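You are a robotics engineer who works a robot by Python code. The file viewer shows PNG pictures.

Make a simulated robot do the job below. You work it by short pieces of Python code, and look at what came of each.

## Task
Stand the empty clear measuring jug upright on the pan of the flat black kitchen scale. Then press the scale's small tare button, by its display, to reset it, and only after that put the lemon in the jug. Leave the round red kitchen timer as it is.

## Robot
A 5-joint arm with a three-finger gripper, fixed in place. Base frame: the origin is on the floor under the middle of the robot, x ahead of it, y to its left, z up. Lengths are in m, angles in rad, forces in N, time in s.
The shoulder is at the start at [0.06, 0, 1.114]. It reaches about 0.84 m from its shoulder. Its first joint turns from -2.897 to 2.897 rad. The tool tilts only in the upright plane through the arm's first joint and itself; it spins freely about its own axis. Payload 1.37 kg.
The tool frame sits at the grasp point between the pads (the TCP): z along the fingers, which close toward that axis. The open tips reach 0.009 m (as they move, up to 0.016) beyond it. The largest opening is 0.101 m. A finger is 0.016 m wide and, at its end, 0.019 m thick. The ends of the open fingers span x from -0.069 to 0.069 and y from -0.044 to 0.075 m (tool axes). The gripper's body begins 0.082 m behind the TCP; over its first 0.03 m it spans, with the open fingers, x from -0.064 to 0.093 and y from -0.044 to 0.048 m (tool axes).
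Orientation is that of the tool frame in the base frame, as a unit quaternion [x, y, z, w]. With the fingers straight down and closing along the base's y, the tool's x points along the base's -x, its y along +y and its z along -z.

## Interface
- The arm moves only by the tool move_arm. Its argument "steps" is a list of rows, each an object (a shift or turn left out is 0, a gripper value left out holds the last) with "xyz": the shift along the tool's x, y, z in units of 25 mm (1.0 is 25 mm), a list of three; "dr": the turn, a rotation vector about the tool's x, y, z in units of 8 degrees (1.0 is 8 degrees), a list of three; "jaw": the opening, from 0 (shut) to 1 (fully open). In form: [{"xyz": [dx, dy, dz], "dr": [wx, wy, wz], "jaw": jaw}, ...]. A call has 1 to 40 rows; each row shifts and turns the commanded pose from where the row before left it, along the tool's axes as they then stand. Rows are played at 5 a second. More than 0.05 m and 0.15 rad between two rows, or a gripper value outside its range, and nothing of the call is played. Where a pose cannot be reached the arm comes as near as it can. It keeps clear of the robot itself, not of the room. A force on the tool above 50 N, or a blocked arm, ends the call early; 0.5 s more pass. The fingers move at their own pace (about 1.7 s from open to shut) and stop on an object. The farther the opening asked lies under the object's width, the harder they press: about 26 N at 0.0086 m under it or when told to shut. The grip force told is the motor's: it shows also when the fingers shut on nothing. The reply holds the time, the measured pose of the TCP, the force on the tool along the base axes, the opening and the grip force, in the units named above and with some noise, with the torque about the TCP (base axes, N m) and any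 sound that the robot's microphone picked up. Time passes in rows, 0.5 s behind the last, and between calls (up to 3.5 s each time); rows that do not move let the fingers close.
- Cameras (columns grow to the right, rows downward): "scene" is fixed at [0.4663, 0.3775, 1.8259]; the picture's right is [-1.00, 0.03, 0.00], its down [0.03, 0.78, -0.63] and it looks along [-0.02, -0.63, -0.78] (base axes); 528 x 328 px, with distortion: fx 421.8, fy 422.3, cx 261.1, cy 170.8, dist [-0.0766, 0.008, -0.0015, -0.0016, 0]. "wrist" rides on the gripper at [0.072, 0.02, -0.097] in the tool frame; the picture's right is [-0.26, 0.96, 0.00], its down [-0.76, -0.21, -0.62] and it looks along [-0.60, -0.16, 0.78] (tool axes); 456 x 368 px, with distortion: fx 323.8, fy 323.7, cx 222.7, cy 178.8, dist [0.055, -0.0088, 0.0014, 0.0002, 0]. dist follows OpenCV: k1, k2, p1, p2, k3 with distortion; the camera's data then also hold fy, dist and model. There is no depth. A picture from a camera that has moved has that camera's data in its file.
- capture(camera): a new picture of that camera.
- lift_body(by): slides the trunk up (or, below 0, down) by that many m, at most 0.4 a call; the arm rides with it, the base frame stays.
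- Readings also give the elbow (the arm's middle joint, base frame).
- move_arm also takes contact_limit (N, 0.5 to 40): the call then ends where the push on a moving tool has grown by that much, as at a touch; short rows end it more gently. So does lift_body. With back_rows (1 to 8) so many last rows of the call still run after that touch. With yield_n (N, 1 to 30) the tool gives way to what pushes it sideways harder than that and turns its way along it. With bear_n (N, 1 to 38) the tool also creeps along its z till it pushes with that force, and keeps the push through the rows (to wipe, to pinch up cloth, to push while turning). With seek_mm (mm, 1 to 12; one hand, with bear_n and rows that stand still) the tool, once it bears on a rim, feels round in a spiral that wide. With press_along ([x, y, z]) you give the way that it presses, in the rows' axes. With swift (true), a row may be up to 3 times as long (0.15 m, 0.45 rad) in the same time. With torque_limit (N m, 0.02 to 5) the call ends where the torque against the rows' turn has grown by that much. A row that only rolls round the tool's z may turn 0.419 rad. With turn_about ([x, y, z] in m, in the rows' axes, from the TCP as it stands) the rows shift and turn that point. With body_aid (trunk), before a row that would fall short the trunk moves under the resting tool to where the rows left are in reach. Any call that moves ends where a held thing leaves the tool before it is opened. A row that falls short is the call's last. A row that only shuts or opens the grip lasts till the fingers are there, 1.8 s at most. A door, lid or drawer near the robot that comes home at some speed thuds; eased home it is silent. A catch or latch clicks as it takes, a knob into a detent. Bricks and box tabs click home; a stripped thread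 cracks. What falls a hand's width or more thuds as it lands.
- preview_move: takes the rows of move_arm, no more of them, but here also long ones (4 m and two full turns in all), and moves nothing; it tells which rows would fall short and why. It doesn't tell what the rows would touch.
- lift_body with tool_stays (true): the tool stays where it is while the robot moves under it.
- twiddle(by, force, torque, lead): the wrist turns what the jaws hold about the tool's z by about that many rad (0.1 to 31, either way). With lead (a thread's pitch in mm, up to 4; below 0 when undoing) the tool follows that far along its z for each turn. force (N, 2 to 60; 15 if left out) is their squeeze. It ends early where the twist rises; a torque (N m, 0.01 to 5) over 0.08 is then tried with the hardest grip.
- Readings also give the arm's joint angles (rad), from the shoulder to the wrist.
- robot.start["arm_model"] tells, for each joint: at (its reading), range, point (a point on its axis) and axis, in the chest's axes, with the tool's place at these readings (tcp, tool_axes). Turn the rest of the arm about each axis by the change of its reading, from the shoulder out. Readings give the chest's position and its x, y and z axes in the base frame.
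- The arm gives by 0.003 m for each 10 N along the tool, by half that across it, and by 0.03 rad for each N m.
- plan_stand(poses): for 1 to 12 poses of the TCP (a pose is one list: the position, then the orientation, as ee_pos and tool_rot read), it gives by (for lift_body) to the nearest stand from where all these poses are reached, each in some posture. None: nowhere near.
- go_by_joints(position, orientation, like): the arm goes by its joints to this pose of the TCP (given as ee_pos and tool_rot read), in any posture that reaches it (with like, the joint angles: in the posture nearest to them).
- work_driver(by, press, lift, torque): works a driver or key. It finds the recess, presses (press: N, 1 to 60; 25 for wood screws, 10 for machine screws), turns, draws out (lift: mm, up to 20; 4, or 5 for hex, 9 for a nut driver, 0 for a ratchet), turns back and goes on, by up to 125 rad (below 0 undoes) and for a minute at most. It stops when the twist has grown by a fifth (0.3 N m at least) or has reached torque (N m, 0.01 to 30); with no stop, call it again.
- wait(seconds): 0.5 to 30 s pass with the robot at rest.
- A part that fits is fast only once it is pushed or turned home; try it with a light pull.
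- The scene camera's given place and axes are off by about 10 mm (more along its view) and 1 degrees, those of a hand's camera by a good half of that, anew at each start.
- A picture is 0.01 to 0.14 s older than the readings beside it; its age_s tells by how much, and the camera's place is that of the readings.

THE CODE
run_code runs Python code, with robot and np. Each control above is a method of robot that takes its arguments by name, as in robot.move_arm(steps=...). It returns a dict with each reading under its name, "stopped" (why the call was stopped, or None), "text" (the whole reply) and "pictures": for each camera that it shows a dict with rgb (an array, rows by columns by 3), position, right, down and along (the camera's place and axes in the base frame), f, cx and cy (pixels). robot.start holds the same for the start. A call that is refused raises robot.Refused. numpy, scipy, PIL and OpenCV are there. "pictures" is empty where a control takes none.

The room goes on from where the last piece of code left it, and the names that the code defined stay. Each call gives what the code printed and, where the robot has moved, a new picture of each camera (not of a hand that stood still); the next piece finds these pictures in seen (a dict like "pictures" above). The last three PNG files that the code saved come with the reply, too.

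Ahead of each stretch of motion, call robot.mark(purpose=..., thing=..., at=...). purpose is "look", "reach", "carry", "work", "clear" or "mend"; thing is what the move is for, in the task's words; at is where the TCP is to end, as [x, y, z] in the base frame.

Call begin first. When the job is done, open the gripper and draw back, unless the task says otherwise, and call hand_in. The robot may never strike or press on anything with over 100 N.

Request:
begin()

```text
The code runs in /workdir/runs/start0.
clock: 0.0
ee_pos: [0.1722, -0.3159, 1.2668]
tool_rot: [-0.001, 1.0, 0.0, 0.0]
contact_force: [-0.2, 0.6, 0.1]
moment: [0.0, -0.01, -0.01]
opening: 0.0984
grip_force: 0.1
joint angles: [1.225, 0.12, 0.0, 1.375, 0.0, 1.648, -1.225]
elbow: [0.0864, -0.0711, 1.4455]
trunk travel left (down, up): [-0.513, 0.077]
chest position: [-0.0017, 0.0003, 1.1153]
chest axes: [[1.0, 0.0, 0.0009], [0.0, 1.0, 0.0], [-0.0009, 0.0, 1.0]]
at 0 s; pictures: scene, wrist
```

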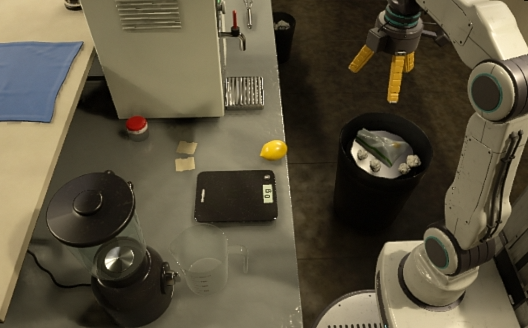

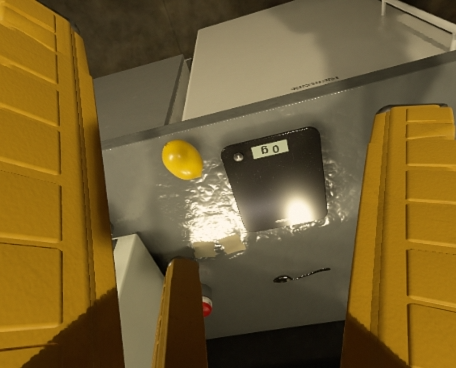

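```python
from PIL import Image
import cv2
s=robot.start
for k,v in s.items():
    if k not in('pictures',): print(k,v)
for c,p in s['pictures'].items():
    print(c,{k:v for k,v in p.items() if k!='rgb'})
def save(rgb,name,box=None,sc=3):
    im=Image.fromarray(rgb)
    if box: im=im.crop(box)
    im=im.resize((int(im.width*sc),int(im.height*sc)),Image.BICUBIC)
    im.save(name)
save(s['pictures']['scene']['rgb'],'a.png',None,3)
save(s['pictures']['scene']['rgb'],'b.png',(150,130,310,320),6)
save(s['pictures']['wrist']['rgb'],'c.png',None,3)
```

```text
stopped None
text clock: 0.0
ee_pos: [0.1722, -0.3159, 1.2668]
tool_rot: [-0.001, 1.0, 0.0, 0.0]
contact_force: [-0.2, 0.6, 0.1]
moment: [0.0, -0.01, -0.01]
opening: 0.0984
grip_force: 0.1
joint angles: [1.225, 0.12, 0.0, 1.375, 0.0, 1.648, -1.225]
elbow: [0.0864, -0.0711, 1.4455]
trunk travel left (down, up): [-0.513, 0.077]
chest position: [-0.0017, 0.0003, 1.1153]
chest axes: [[1.0, 0.0, 0.0009], [0.0, 1.0, 0.0], [-0.0009, 0.0, 1.0]]
clock 0.0
ee_pos [0.1722, -0.3159, 1.2668]
tool_rot [-0.001, 1.0, 0.0, 0.0]
contact_force [-0.2, 0.6, 0.1]
moment [0.0, -0.01, -0.01]
opening 0.0984
grip_force 0.1
joint angles [1.225, 0.12, 0.0, 1.375, 0.0, 1.648, -1.225]
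elbow [0.0864, -0.0711, 1.4455]
trunk travel left (down, up) [-0.513, 0.077]
chest position [-0.0017, 0.0003, 1.1153]
chest axes [[1.0, 0.0, 0.0009], [0.0, 1.0, 0.0], [-0.0009, 0.0, 1.0]]
arm_model {'at': [1.22574, 0.12008, 0.0, 1.37462, 0.0, 1.64689, -1.22574], 'range': [[-2.86234, 2.86234], [-1.46608, 2.05949], [0.0, 0.0], [0.03491, 2.56563], [0.0, 0.0], [-2.00713, 2.00713], [-3.00197, 3.00197]], 'point': [[0.0608, 0.0, -0.1563], [0.061, 0.0, 0.0], [0.0652, -0.0114, 0.1006], [0.0867, -0.0708, 0.3311], [0.1142, -0.1473, 0.3724], [0.1746, -0.3153, 0.386], [0.1746, -0.3153, 0.316]], 'axis': [[-0.0009, 0.0, -1.0], [0.9411, 0.3383, -0.0008], [0.0, 0.0, 0.0], [0.9411, 0.3383, -0.0008], [0.0, 0.0, 0.0], [0.9411, 0.3383, -0.0008], [-0.0009, 0.0001, -1.0]], 'slides': [False, False, False, False, False, False, False], 'tcp': [0.1744, -0.3153, 0.1511], 'tool_axes': [[-1.0, 0.0001, 0.0009], [0.0001, 1.0, 0.0001], [-0.0009, 0.0001, -1.0]]}
scene {'position': array([0.4663, 0.3775, 1.8259]), 'right': array([-0.9994,  0.0339,  0.    ]), 'down': array([ 0.0264,  0.7782, -0.6275]), 'along': array([-0.0213, -0.6272, -0.7786]), 'f': 421.8, 'cx': 261.1, 'cy': 170.8, 'fy': 422.3, 'dist': array([-0.0766,  0.008 , -0.0015, -0.0016,  0.    ]), 'model': 'radial', 'age_s': 0.102}
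wrist {'position': array([ 0.0985, -0.2961,  1.3618]), 'right': array([ 0.2648,  0.9644, -0.0016]), 'down': array([ 0.7562, -0.2066,  0.6209]), 'along': array([ 0.5984, -0.1655, -0.7839]), 'f': 323.8, 'cx': 222.7, 'cy': 178.8, 'fy': 323.7, 'dist': array([ 0.055 , -0.0088,  0.0014,  0.0002,  0.    ]), 'model': 'radial', 'age_s': 0.103}
at 0 s; pictures: a.png, b.png, c.png
```

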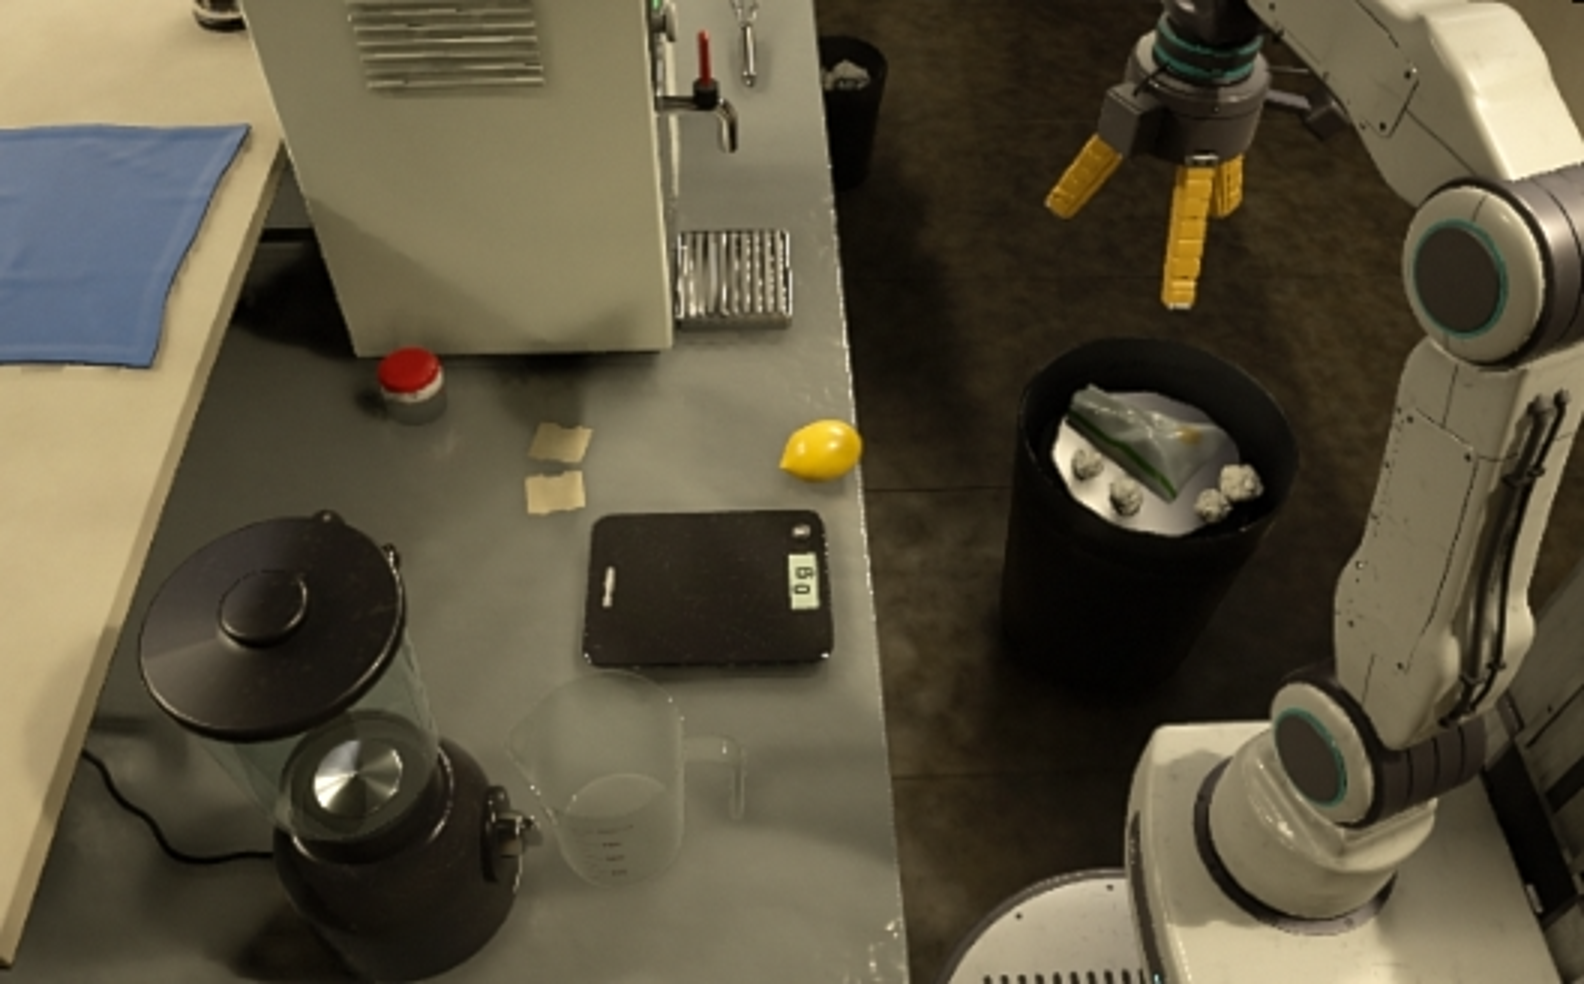

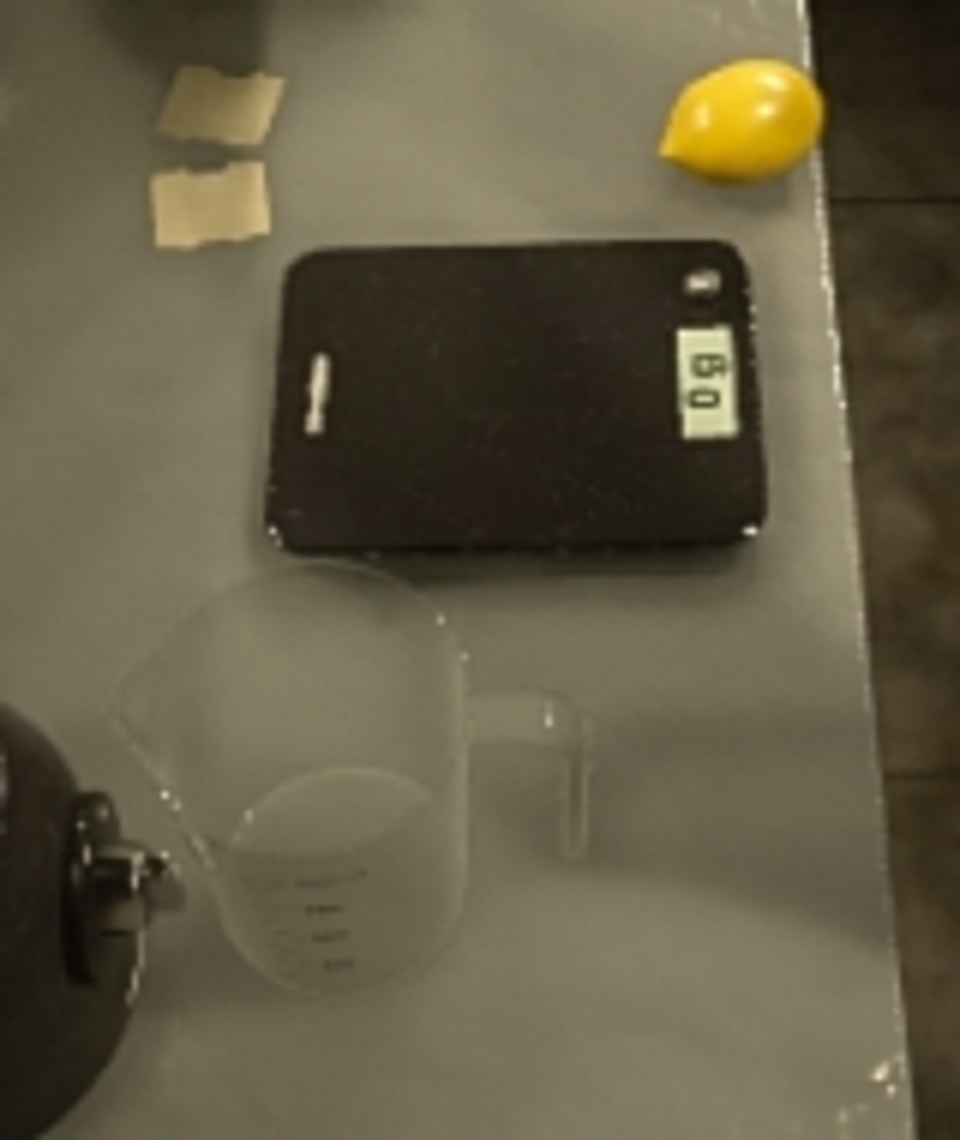

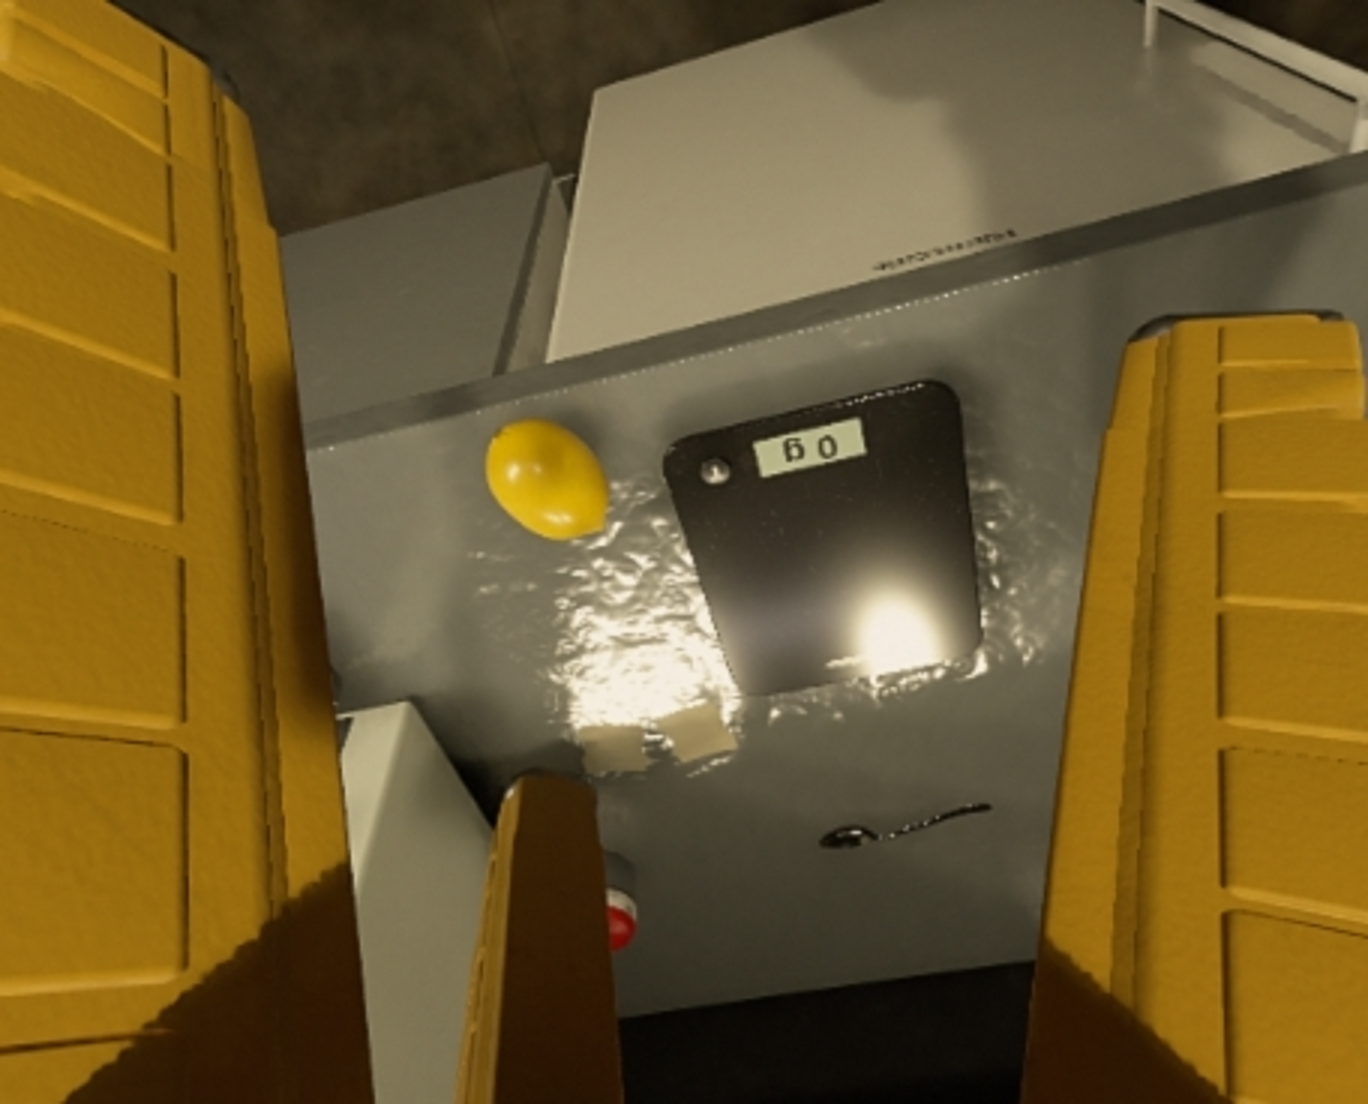

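```python
from scipy.spatial.transform import Rotation as Rot
from scipy.optimize import least_squares
np.set_printoptions(precision=4,suppress=True)
def K(p): return np.array([[p['f'],0,p['cx']],[0,p.get('fy',p['f']),p['cy']],[0,0,1.]])
def RC(p): return np.array([p['right'],p['down'],p['along']],float).T
def ray(p,u,v):
    n=cv2.undistortPoints(np.array([[[u,v]]],float),K(p),np.array(p['dist'],float))[0,0]
    d=RC(p)@np.array([n[0],n[1],1.]); return np.array(p['position'],float),d/np.linalg.norm(d)
def onz(p,u,v,z):
    o,d=ray(p,u,v); return o+d*(z-o[2])/d[2]
def proj(p,P):
    P=np.atleast_2d(np.array(P,float))
    Q=(P-p['position'])@RC(p)
    return cv2.projectPoints(Q,np.zeros(3),np.zeros(3),K(p),np.array(p['dist'],float))[0][:,0]
def tri(obs):
    A=np.zeros((3,3));b=np.zeros(3);rs=[]
    for p,u,v in obs:
        o,d=ray(p,u,v);M=np.eye(3)-np.outer(d,d);A+=M;b+=M@o;rs.append((o,M))
    X=np.linalg.solve(A,b)
    return X,[round(float(np.linalg.norm(M@(X-o))),4) for o,M in rs]
def avg(cam,n=8):
    ps=[robot.capture(camera=cam)['pictures'][cam] for i in range(n)]
    p=dict(ps[-1]); p['flt']=np.mean([q['rgb'].astype(float) for q in ps],0); p['rgb']=p['flt'].round().astype(np.uint8)
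    for k in('position','right','down','along'): p[k]=np.mean([q[k] for q in ps],0)
    return p
S0=avg('scene');W0=avg('wrist')
print(robot.capture(camera='scene')['text'])
def crop(p,name,box,sc,lo=None,hi=None,pts=None,grid=10):
    a=p.get('flt',p['rgb']).astype(float)
    if lo is not None: a=(a-lo)/(hi-lo)*255
    x0,y0,x1,y1=box
    a=a[y0:y1,x0:x1]
    a=cv2.resize(a,None,fx=sc,fy=sc,interpolation=cv2.INTER_CUBIC).clip(0,255).astype(np.uint8).copy()
    if grid:
        for x in range(-(-x0//grid)*grid,x1,grid):
            X=int((x-x0+.5)*sc); cv2.line(a,(X,0),(X,8),(0,255,255),1); cv2.putText(a,str(x),(X-12,20),0,.35,(0,255,255),1)
        for y in range(-(-y0//grid)*grid,y1,grid):
            Y=int((y-y0+.5)*sc); cv2.line(a,(0,Y),(8,Y),(0,255,255),1); cv2.putText(a,str(y),(10,Y+4),0,.35,(0,255,255),1)
    if pts is not None:
        for u,v in pts:
            if abs(u)<1e4 and abs(v)<1e4: cv2.circle(a,(int((u-x0+.5)*sc),int((v-y0+.5)*sc)),2,(255,0,0),-1)
    Image.fromarray(a).save(name)
crop(S0,'a.png',(165,130,295,230),10)
crop(S0,'b.png',(160,215,260,305),12,60,160)
crop(W0,'c.png',(150,115,340,265),7)
```

```text
taken
at 0 s; pictures: a.png, b.png, c.png
```

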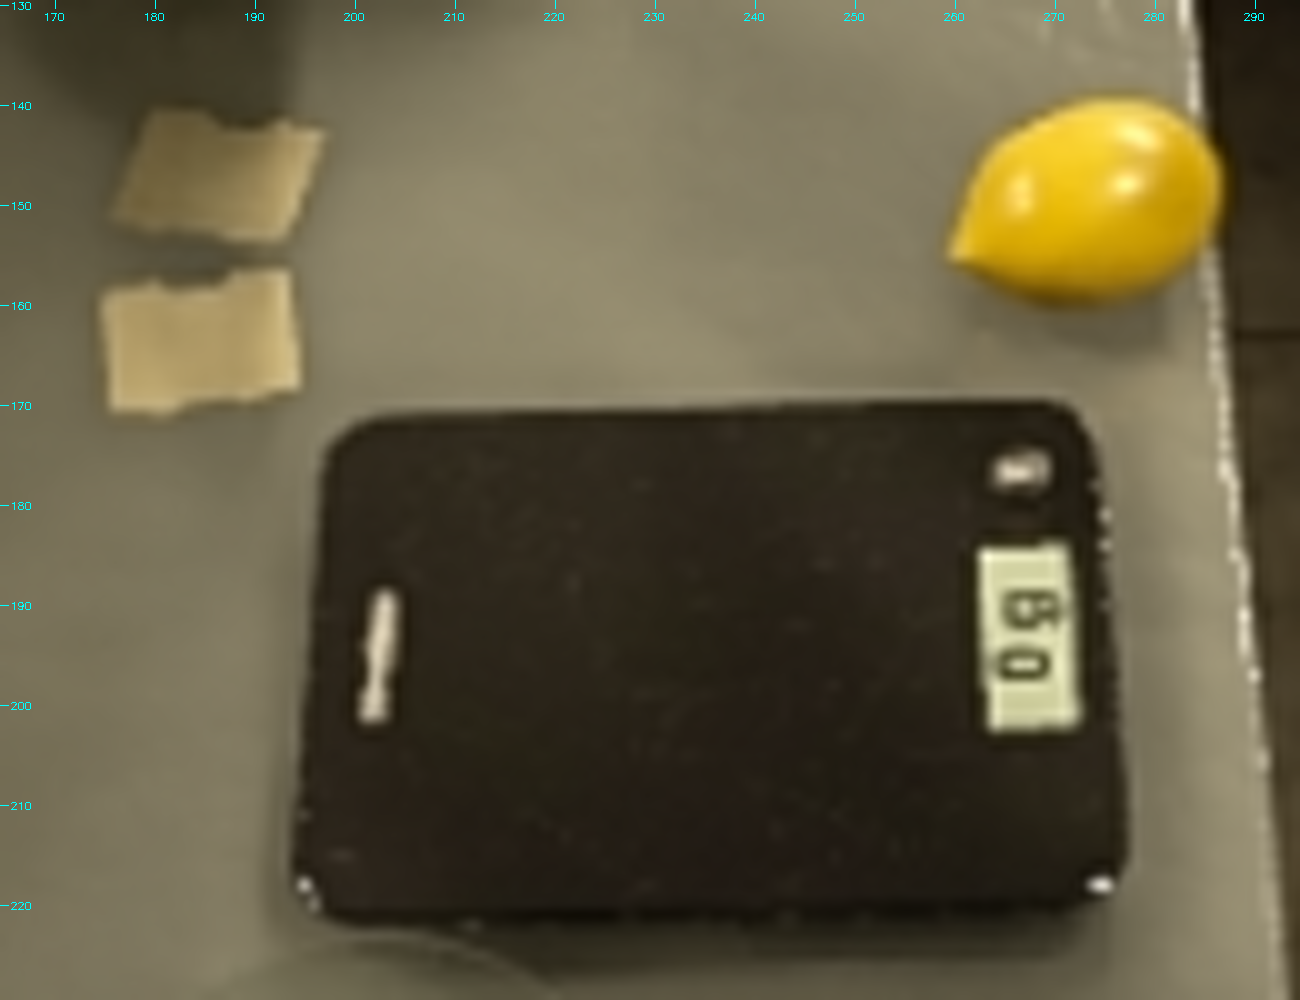

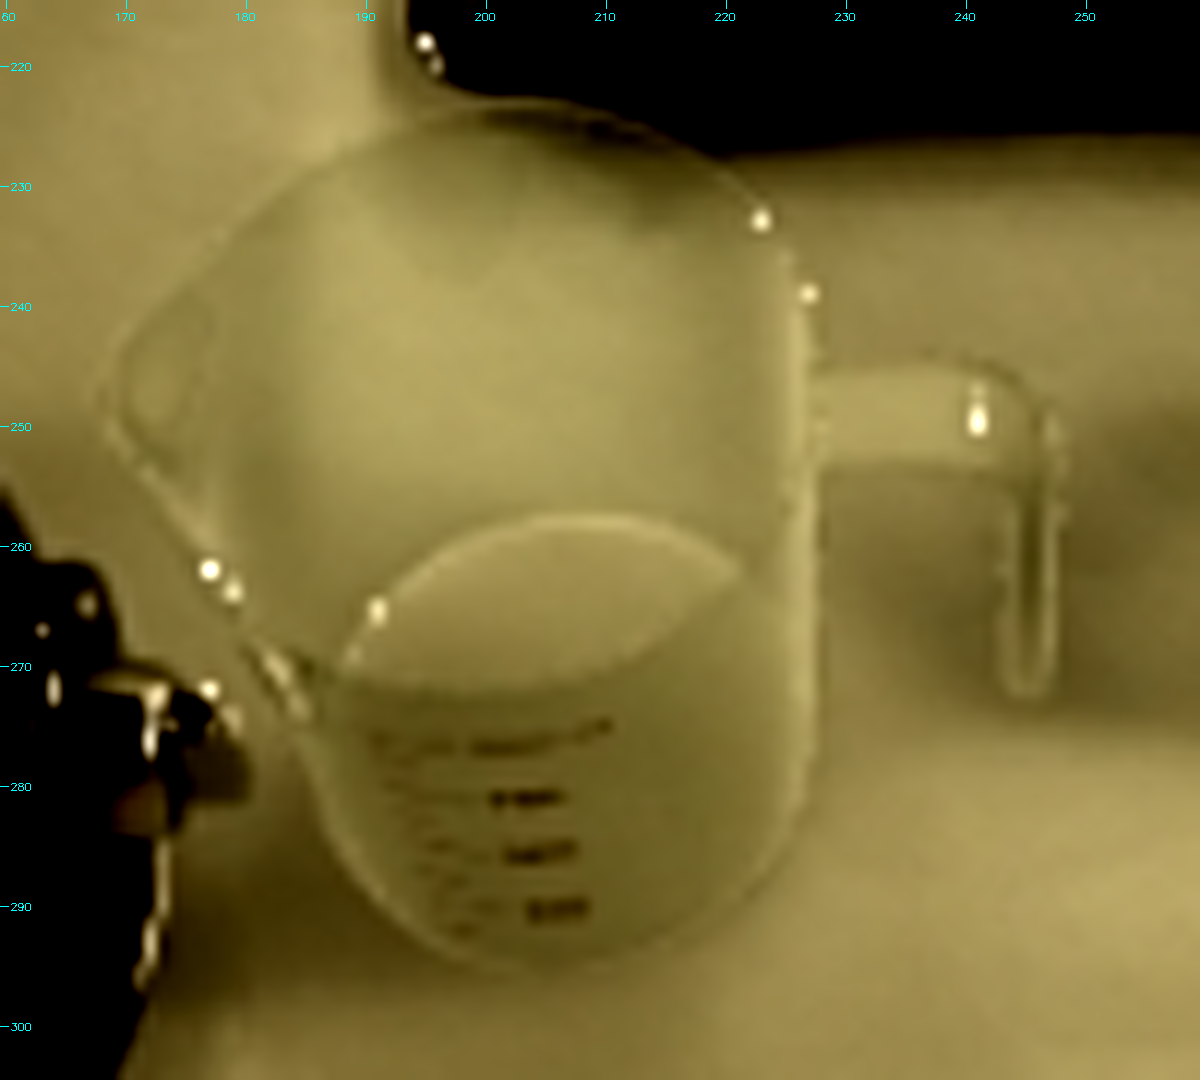

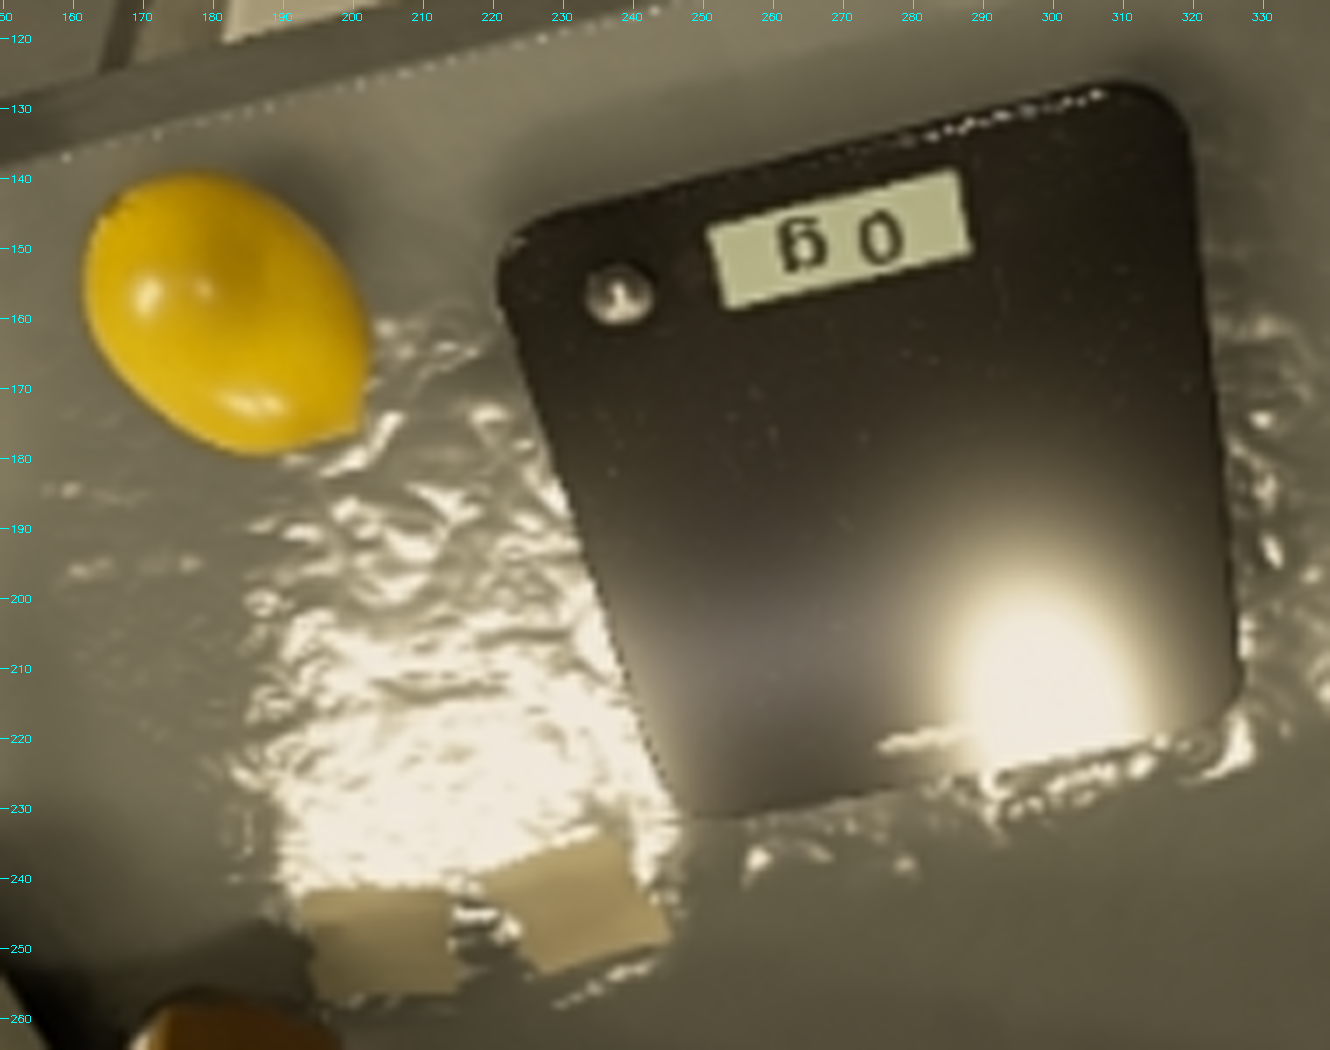

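```python
M={'disp_a':((271.3,183.7),(250.5,146.8)),'disp_b':((262.4,184.1),(253.5,159)),'disp_c':((263.4,202.6),(288.6,150.7)),'disp_d':((272.7,202.2),(286.6,138.3)),
'button':((266.8,176.4),(238.1,156.6)),'lemon':((273.8,149.7),(181.8,159.2)),'ltip':((259.6,155.4),(201,176)),
't1':((194.7,168.3),(237.8,233.7)),'t2':((175.6,170.6),(245.7,248.5)),'t3':((174.6,159),(227,253.8)),'t4':((197.2,142.5),(192.3,241.7)),'t5':((175.6,151.8),(215.5,256.3)),'t6':((193.5,156.4),(218.5,239.3))}
for k,(a,b) in M.items(): print(k,*tri([(S0,*a),(W0,*b)]))
crop(S0,'a.png',(335,0,460,115),8)
```

```text
disp_a [ 0.4117 -0.3334  0.8811] [0.0028, 0.0028]
disp_b [ 0.4373 -0.3331  0.8819] [0.0019, 0.0019]
disp_c [ 0.4365 -0.2699  0.882 ] [0.0023, 0.0023]
disp_d [ 0.4108 -0.27    0.8819] [0.0029, 0.0029]
button [ 0.4239 -0.3586  0.8836] [0.002, 0.002]
lemon [ 0.3994 -0.4559  0.8877] [0.0014, 0.0014]
ltip [ 0.4426 -0.4334  0.89  ] [0.001, 0.001]
t1 [ 0.6342 -0.4089  0.8694] [0.0, 0.0]
t2 [ 0.69   -0.4035  0.8678] [0.0001, 0.0001]
t3 [ 0.6979 -0.4504  0.8665] [0.0008, 0.0008]
t4 [ 0.6342 -0.5155  0.8669] [0.0013, 0.0013]
t5 [ 0.6974 -0.4784  0.8679] [0.0012, 0.0012]
t6 [ 0.6409 -0.4556  0.8692] [0.0002, 0.0002]
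at 0 s; pictures: a.png
```

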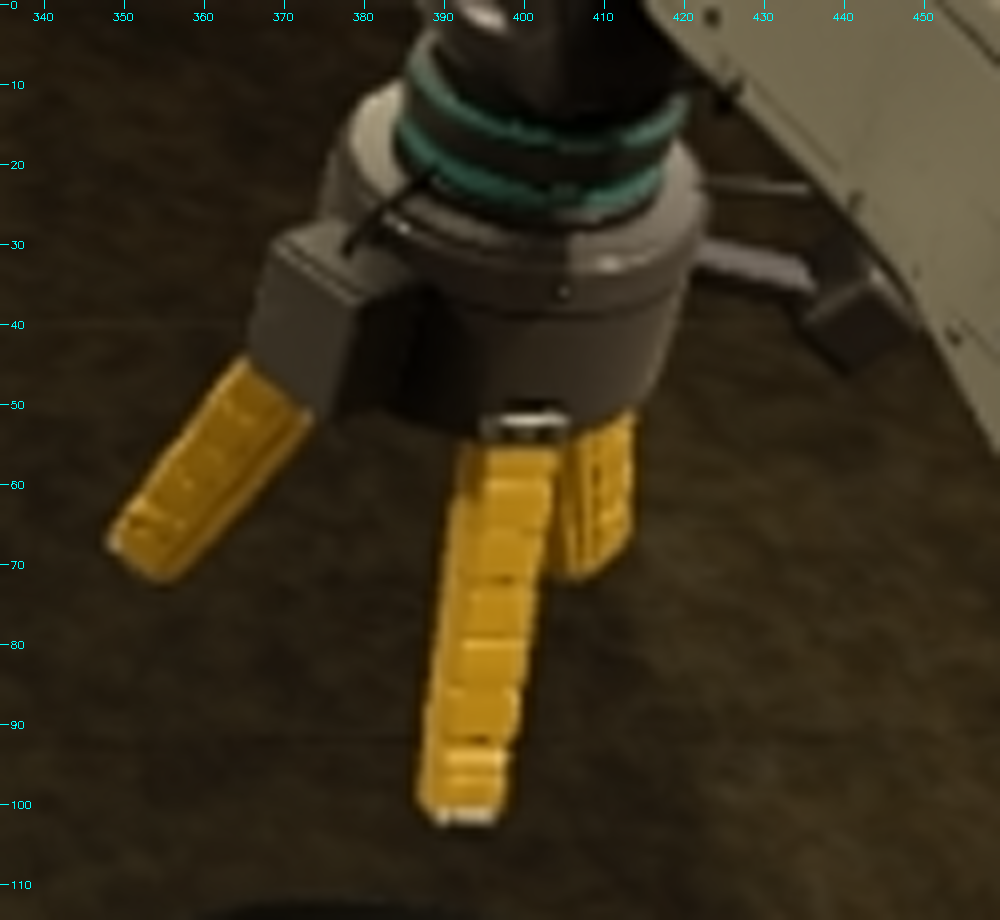

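```python
def c2p(box,sc,X,Y): return (box[0]+X/sc-.5, box[1]+Y/sc-.5)
bx=(160,215)
rim=[c2p(bx,12,*q) for q in [(540,100),(440,110),(340,150),(640,120),(720,168),(762,218),(808,293),(820,400),(800,490),(740,578),(660,645),(560,682),(450,692),(350,678)]]
base=[c2p(bx,12,*q) for q in [(590,512),(490,528),(420,565),(378,610),(345,670),(680,530),(740,570),(330,820),(380,905),(460,955),(540,970),(640,955),(740,900),(800,810)]]
def circ(pts,z,p=S0):
    P=np.array([onz(p,u,v,z)[:2] for u,v in pts])
    r=least_squares(lambda c:np.linalg.norm(P-c[:2],axis=1)-c[2],[*P.mean(0),.05]); return r.x,np.abs(r.fun).max()
print('base',circ(base,0.868))
print('base far (inner)',circ(base[:7],0.871)); print('base near',circ(base[7:],0.868))
for z in (.96,.98,1.0,1.01,1.02,1.04): print(z,circ(rim,z))
for z in (0.98,1.0): print('handle',[onz(S0,*c2p(bx,12,*q),z) for q in [(830,372),(830,470),(960,362),(960,465),(1060,440),(100,400)]])
print('scale corners',[onz(S0,u,v,.882) for u,v in [(197,171.3),(273.5,169.3),(278,219),(193.3,220.5)]])
print('blender lid',[(z,onz(S0,90,208,z)) for z in (1.2,1.25,1.3)],'base',onz(S0,133,285,.88), 'knob',onz(S0,178,277,.93))
print('edge',onz(S0,284,140,.866),onz(S0,301,320,.866))
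print('disp',onz(S0,224,116,.866),onz(S0,119,118,.866),onz(S0,264,108,.866))
print('timer',onz(S0,138,135,.866))
```

```text
base (array([ 0.5834, -0.0696,  0.0504]), np.float64(0.0010368949543725983))
base far (inner) (array([ 0.5838, -0.0712,  0.0477]), np.float64(0.000434800560245599))
base near (array([ 0.5833, -0.07  ,  0.0507]), np.float64(0.0004932723076871634))
0.96 (array([ 0.5905, -0.0995,  0.0642]), np.float64(0.001254803987715783))
0.98 (array([ 0.5876, -0.0885,  0.0627]), np.float64(0.0012258213345831062))
1.0 (array([ 0.5848, -0.0775,  0.0612]), np.float64(0.001196838681487851))
1.01 (array([ 0.5833, -0.072 ,  0.0605]), np.float64(0.0011823473549534003))
1.02 (array([ 0.5819, -0.0664,  0.0597]), np.float64(0.001167856028419123))
1.04 (array([ 0.579 , -0.0554,  0.0583]), np.float64(0.0011388733752634786))
handle [array([ 0.5237, -0.0898,  0.98  ]), array([ 0.5235, -0.0692,  0.98  ]), array([ 0.4992, -0.0912,  0.98  ]), array([ 0.4993, -0.0695,  0.98  ]), array([ 0.4806, -0.0741,  0.98  ]), array([ 0.661 , -0.0879,  0.98  ])]
handle [array([ 0.5224, -0.0788,  1.    ]), array([ 0.5221, -0.0587,  1.    ]), array([ 0.4985, -0.0801,  1.    ]), array([ 0.4985, -0.0589,  1.    ]), array([ 0.4803, -0.0634,  1.    ]), array([ 0.6564, -0.0769,  1.    ])]
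scale corners [array([ 0.6247, -0.3872,  0.882 ]), array([ 0.4046, -0.3872,  0.882 ]), array([ 0.4015, -0.2184,  0.882 ]), array([ 0.6244, -0.2211,  0.882 ])]
blender lid [(1.2, array([ 0.7596, -0.051 ,  1.2   ])), (1.25, array([ 0.7362, -0.0168,  1.25  ])), (1.3, array([0.7128, 0.0174, 1.3   ]))] base [ 0.7579 -0.0447  0.88  ] knob [ 0.6418 -0.0395  0.93  ]
edge [ 0.3647 -0.516   0.866 ] [0.3632 0.0468 0.866 ]
disp [ 0.5534 -0.6294  0.866 ] [ 0.8981 -0.6333  0.866 ] [ 0.4213 -0.6631  0.866 ]
timer [ 0.8233 -0.5536  0.866 ]
at 0 s; pictures: none, as the robot has not moved
```

```python
D=np.deg2rad
J0=np.array([0.0591,0.0003]); R0=np.diag([-1.,1,-1])
def Rz(a): return Rot.from_rotvec([0,0,a]).as_matrix()
def Ry(a): return Rot.from_rotvec([0,a,0]).as_matrix()
def azi(p): return np.arctan2(p[1]-J0[1],p[0]-J0[0])
def Rof(s): return Rz(azi(s))@Ry(-s[3])@Rz(s[4])@R0   # s=[x,y,z,tilt,roll,jaw]
def state_of(r,jaw=None):
    p=np.array(r['ee_pos']);R=Rot.from_quat(r['tool_rot']).as_matrix()
    A=Rz(-azi(p))@R@R0
    t=np.arctan2(-A[0,2],A[2,2]); B=Ry(t)@A
    return np.array([*p,t,np.arctan2(B[1,0],B[0,0]),r['opening']/.101 if jaw is None else jaw])
def rows_of(states):
    rows=[]
    for a,b in zip(states[:-1],states[1:]):
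        Ra,Rb=Rof(a),Rof(b)
        rows.append({'xyz':(Ra.T@(b[:3]-a[:3])/.025).tolist(),'dr':(Rot.from_matrix(Ra.T@Rb).as_rotvec()/D(8)).tolist(),'jaw':float(np.clip(b[5],0,1))})
    return rows
def path(wps,v=0.035,w=0.11,blend=0.03,acc=0.012):
    # corner-blended polyline, trapezoid speed; v in m per row, w in rad per row
    wps=[np.array(x,float) for x in wps]; pts=[wps[0]]
    for i in range(1,len(wps)):
        a,b=wps[i-1],wps[i]
        if i<len(wps)-1:
            c=wps[i+1]; la=np.linalg.norm((b-a)[:3])+1e-9; lc=np.linalg.norm((c-b)[:3])+1e-9
            bl=blend[i-1] if np.ndim(blend) else blend
            p0=b+(a-b)*min(.5,bl/la); p1=b+(c-b)*min(.5,bl/lc)
            st=pts[-1]; pts+=[st+(p0-st)*t for t in np.linspace(0,1,40)[1:]]
            pts+=[(1-t)**2*p0+2*t*(1-t)*b+t*t*p1 for t in np.linspace(0,1,30)[1:]]
        else:
            st=pts[-1]; pts+=[st+(b-st)*t for t in np.linspace(0,1,40)[1:]]
    pts=np.array(pts)
    ds=[max(np.linalg.norm((b-a)[:3]),Rot.from_matrix(Rof(a).T@Rof(b)).magnitude()*v/w,1e-9) for a,b in zip(pts[:-1],pts[1:])]
    S=np.r_[0,np.cumsum(ds)];L=S[-1];n=1
    while True:
        k=np.arange(n); sp=np.minimum(v,acc*np.minimum(k+.7,n-k-.3))
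        if sp.sum()>=L: break
        n+=1
    s=np.r_[0,np.cumsum(sp)]*L/sp.sum()
    return np.array([np.interp(s,S,pts[:,j]) for j in range(6)]).T
cur=state_of(robot.start,1.0); print(cur)
def go(wps,extra=0,kw={},**k):
    global cur,last
    st=path([cur]+list(wps),**k); rows=rows_of(st)+[{}]*extra
    last=robot.move_arm(steps=rows,**kw)
    print(len(rows),'rows\n',last['text'])
    cur=st[-1].copy() if last['stopped'] is None else state_of(last,st[-1][5])
    print('cmd',cur,'\nmeas',state_of(last)); return last
FB=np.array([np.cos(D(210)),np.sin(D(210)),0]);FA=np.array([0,1.,0]);FC=np.array([np.cos(D(330)),np.sin(D(330)),0])
def rimgrasp(c,ang,rad,z,tilt,jaw):
    n=np.array([np.cos(ang),np.sin(ang),0]); p=np.array([c[0],c[1],z])+rad*n
    tg=np.cross([0,0,1],n); nw=n*np.cos(D(4))-np.array([0,0,1])*np.sin(D(4))
    ps=np.linspace(-1.5,1.5,3001)
    best=max(ps,key=lambda q:-(Rof([*p,tilt,q])@FB)@nw)
    return np.array([*p,tilt,best,jaw])
G=rimgrasp((0.583,-0.070),D(132),0.060,0.986,D(24),0.45)
PG=G.copy();PG[:3]-=0.10*Rof(G)[:,2]
print(G,PG,np.rad2deg(G[3:5]))
st=path([cur,PG]);print(len(st))
print(robot.preview_move(steps=rows_of(path([cur,PG,G])))['text'])
```

```text
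[ 0.1722 -0.3159  1.2668 -0.      1.2293  1.    ]
[ 0.5429 -0.0254  0.986   0.4189 -0.285   0.45  ] [ 0.5022 -0.0233  1.0774  0.4189 -0.285   0.45  ] [ 24.     -16.3293]
18
every row is in reach
at 0 s; pictures: scene, wrist
```

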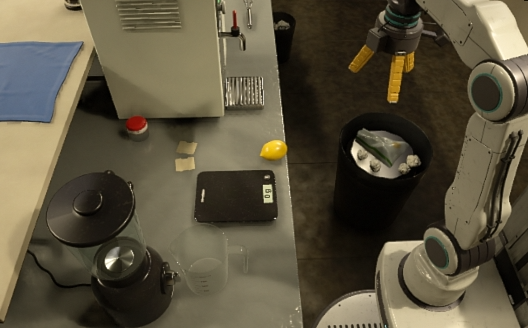

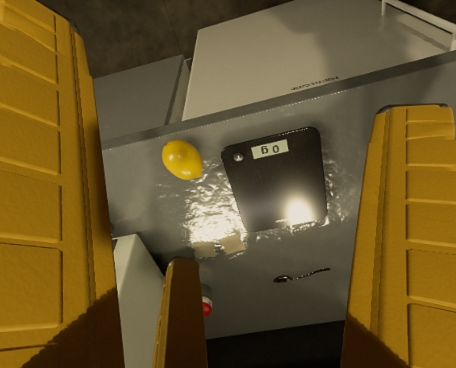

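```python
robot.mark(purpose='reach',thing='clear measuring jug',at=G[:3].round(4).tolist())
r1=go([PG],v=0.04,w=0.12)
S1=avg('scene');W1=avg('wrist')
crop(S1,'a.png',(150,120,350,310),6)
crop(W1,'b.png',(0,0,456,368),3,grid=20)
```

```text
15 rows
 clock: 3.5
ee_pos: [0.5024, -0.024, 1.0763]
tool_rot: [0.164, 0.964, 0.023, 0.206]
contact_force: [0.1, -0.5, 0.3]
moment: [-0.02, 0.02, -0.04]
opening: 0.0451
grip_force: 3.5
joint angles: [0.056, 0.269, 0.0, 1.99, 0.0, 0.468, 0.281]
elbow: [0.1825, -0.0063, 1.432]
joints allow a turn about the tool's z of: [2.618, -3.142]
trunk travel left (down, up): [-0.513, 0.077]
chest position: [0.0006, 0.0008, 1.1148]
chest axes: [[1.0, 0.0, 0.0002], [0.0, 1.0, -0.0007], [-0.0002, 0.0007, 1.0]]
cmd [ 0.5022 -0.0233  1.0774  0.4189 -0.285   0.45  ] 
meas [ 0.5024 -0.024   1.0763  0.4178 -0.282   0.4465]
at 3 s; pictures: scene, wrist, a.png, b.png
```

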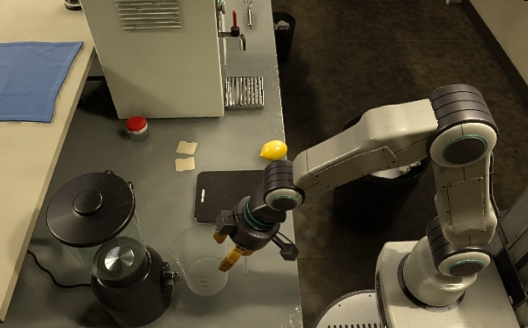

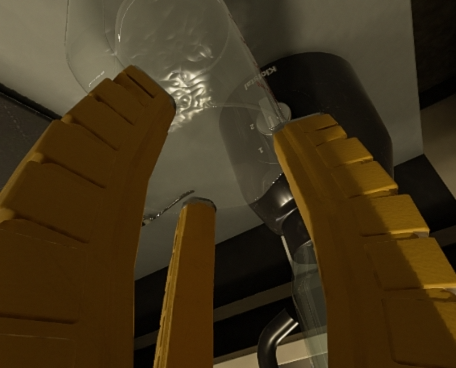

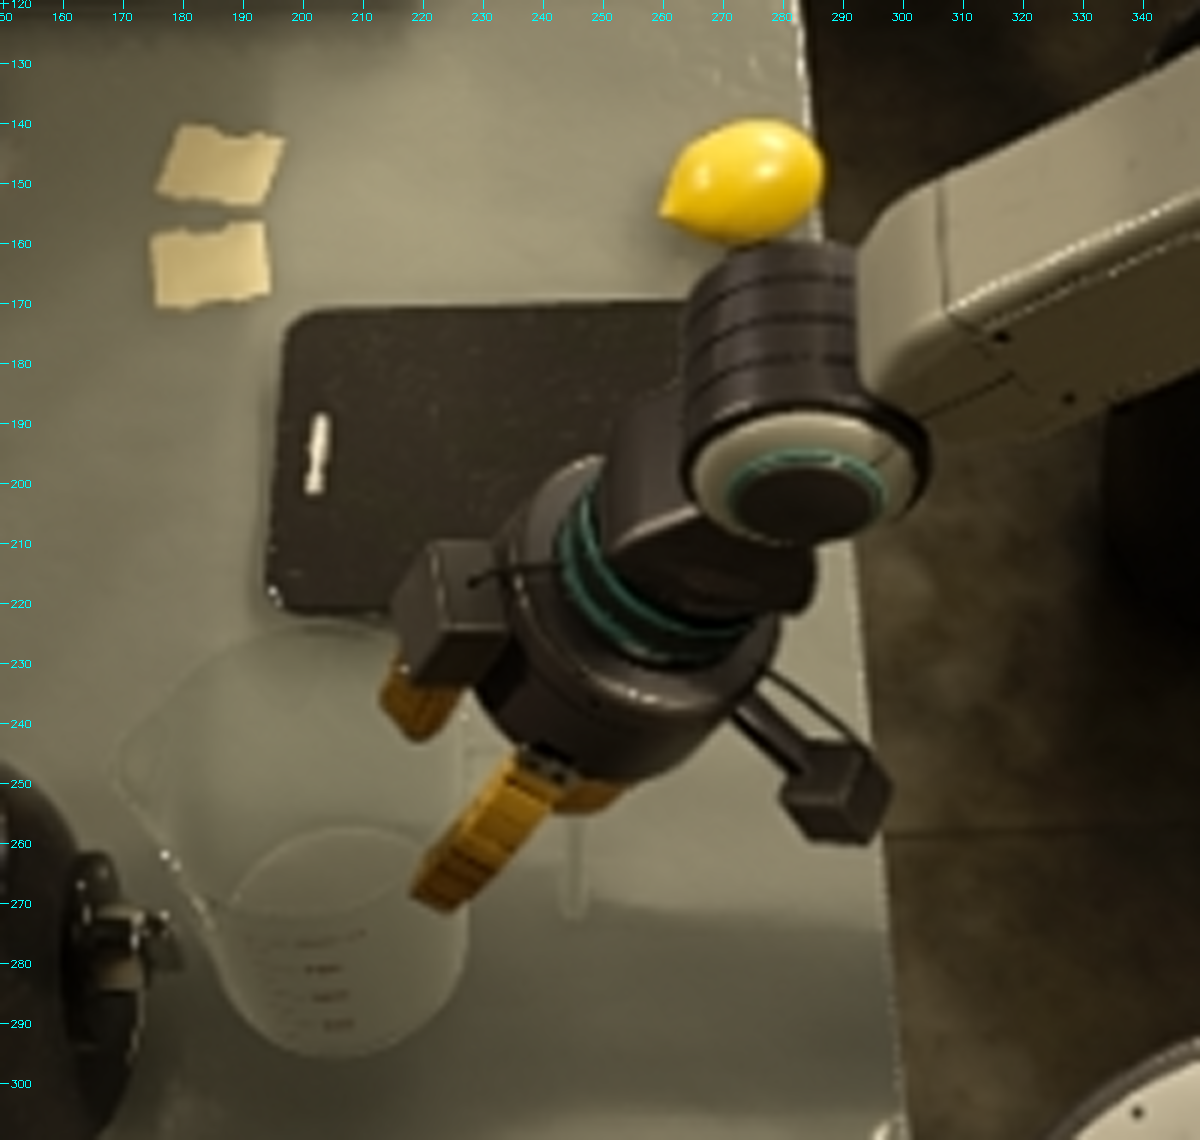

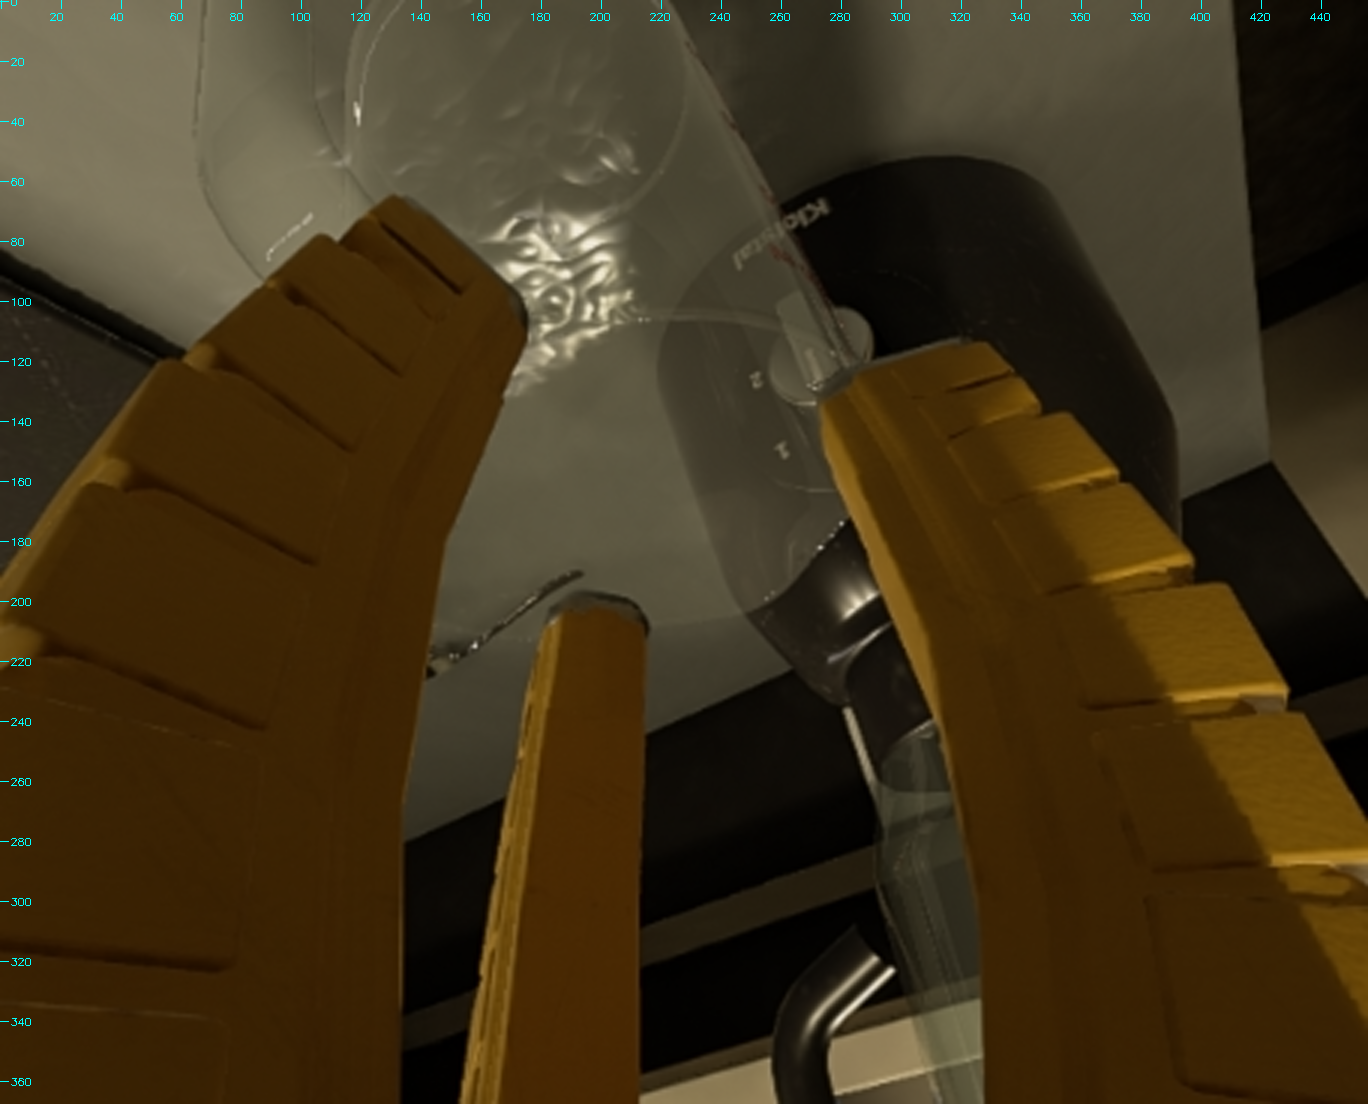

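```python
def ring(c,r,z,n=60): 
    t=np.linspace(0,2*np.pi,n,endpoint=False); return np.c_[c[0]+r*np.cos(t),c[1]+r*np.sin(t),np.full(n,z)]
pts=np.r_[proj(W1,ring((.583,-.07),.0603,1.013)),proj(W1,ring((.583,-.07),.0477,.871))]
crop(W1,'a.png',(50,0,330,240),5,30,140,pts=pts,grid=20)
crop(W1,'b.png',(50,0,330,240),5,50,110,grid=20)
def tool_cam(W,r):
    R=Rot.from_quat(r['tool_rot']).as_matrix();q=dict(W)
    q['position']=R.T@(W['position']-np.array(r['ee_pos']))
    for k in('right','down','along'): q[k]=R.T@W[k]
    return q
T1=tool_cam(W1,r1);T0=tool_cam(W0,robot.start)
print(T1['position'],T0['position'],RC(T1).T,RC(T0).T)
def onside(T,u,v,F,off):
    n=np.cross([0,0,1],F); o,d=ray(T,u,v); P=o+d*(off-o@n)/(d@n); return np.array([P@F,P[2]])
print('cam side offs',[T1['position']@np.cross([0,0,1],F) for F in (FA,FB,FC)])
print('C inner far edge',[onside(T1,X/3-.5,Y/3-.5,FC,-.008) for X,Y in [(525,340),(503,400),(445,540),(403,800),(402,1100)]])
print('C outer near edge',[onside(T1,X/3-.5,Y/3-.5,FC,.008) for X,Y in [(392,197),(322,235),(270,283),(165,360),(0,590)]])
print('A inner far edge',[onside(T1,X/3-.5,Y/3-.5,FA,.008) for X,Y in [(820,405),(826,450),(938,720),(980,900),(985,1100)]])
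print('A outer near edge',[onside(T1,X/3-.5,Y/3-.5,FA,-.008) for X,Y in [(985,342),(1070,413),(1130,483),(1225,585),(1300,715),(1368,830)]])
print('open C inner far',[onside(T0,X/3-.5,Y/3-.5,FC,-.008) for X,Y in [(248,120),(275,230),(335,720),(375,1100)]])
print('open A inner far',[onside(T0,X/3-.5,Y/3-.5,FA,.008) for X,Y in [(1125,345),(1105,435),(1070,700),(1022,1100)]])
```

```text
[ 0.0715  0.0185 -0.0948] [ 0.0737  0.0199 -0.095 ] [[-0.2653  0.9642  0.0011]
 [-0.7583 -0.2079 -0.6178]
 [-0.5955 -0.1648  0.7864]] [[-0.2667  0.9639  0.0016]
 [-0.7558 -0.2081 -0.6209]
 [-0.5981 -0.1667  0.7839]]
cam side offs [np.float64(-0.07151936552513762), np.float64(0.01973671564478114), np.float64(0.05178264988035651)]
C inner far edge [array([0.0228, 0.0317]), array([0.0237, 0.0137]), array([ 0.0259, -0.017 ]), array([ 0.023 , -0.0473]), array([ 0.0177, -0.0672])]
C outer near edge [array([0.0488, 0.0038]), array([ 0.0518, -0.0119]), array([ 0.0527, -0.0234]), array([ 0.0546, -0.0385]), array([ 0.0535, -0.0598])]
A inner far edge [array([0.0204, 0.0352]), array([0.0198, 0.0228]), array([ 0.0245, -0.0288]), array([ 0.0237, -0.0483]), array([ 0.0202, -0.0634])]
A outer near edge [array([0.041 , 0.0146]), array([ 0.0452, -0.0042]), array([ 0.0465, -0.0177]), array([ 0.0484, -0.0331]), array([ 0.0475, -0.0469]), array([ 0.0469, -0.0563])]
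open C inner far [array([0.0664, 0.0333]), array([0.0565, 0.0155]), array([ 0.0307, -0.0423]), array([ 0.0195, -0.0672])]
open A inner far [array([0.0656, 0.0342]), array([0.0562, 0.014 ]), array([ 0.0388, -0.028 ]), array([ 0.0241, -0.0633])]
at 3 s; pictures: a.png, b.png
```

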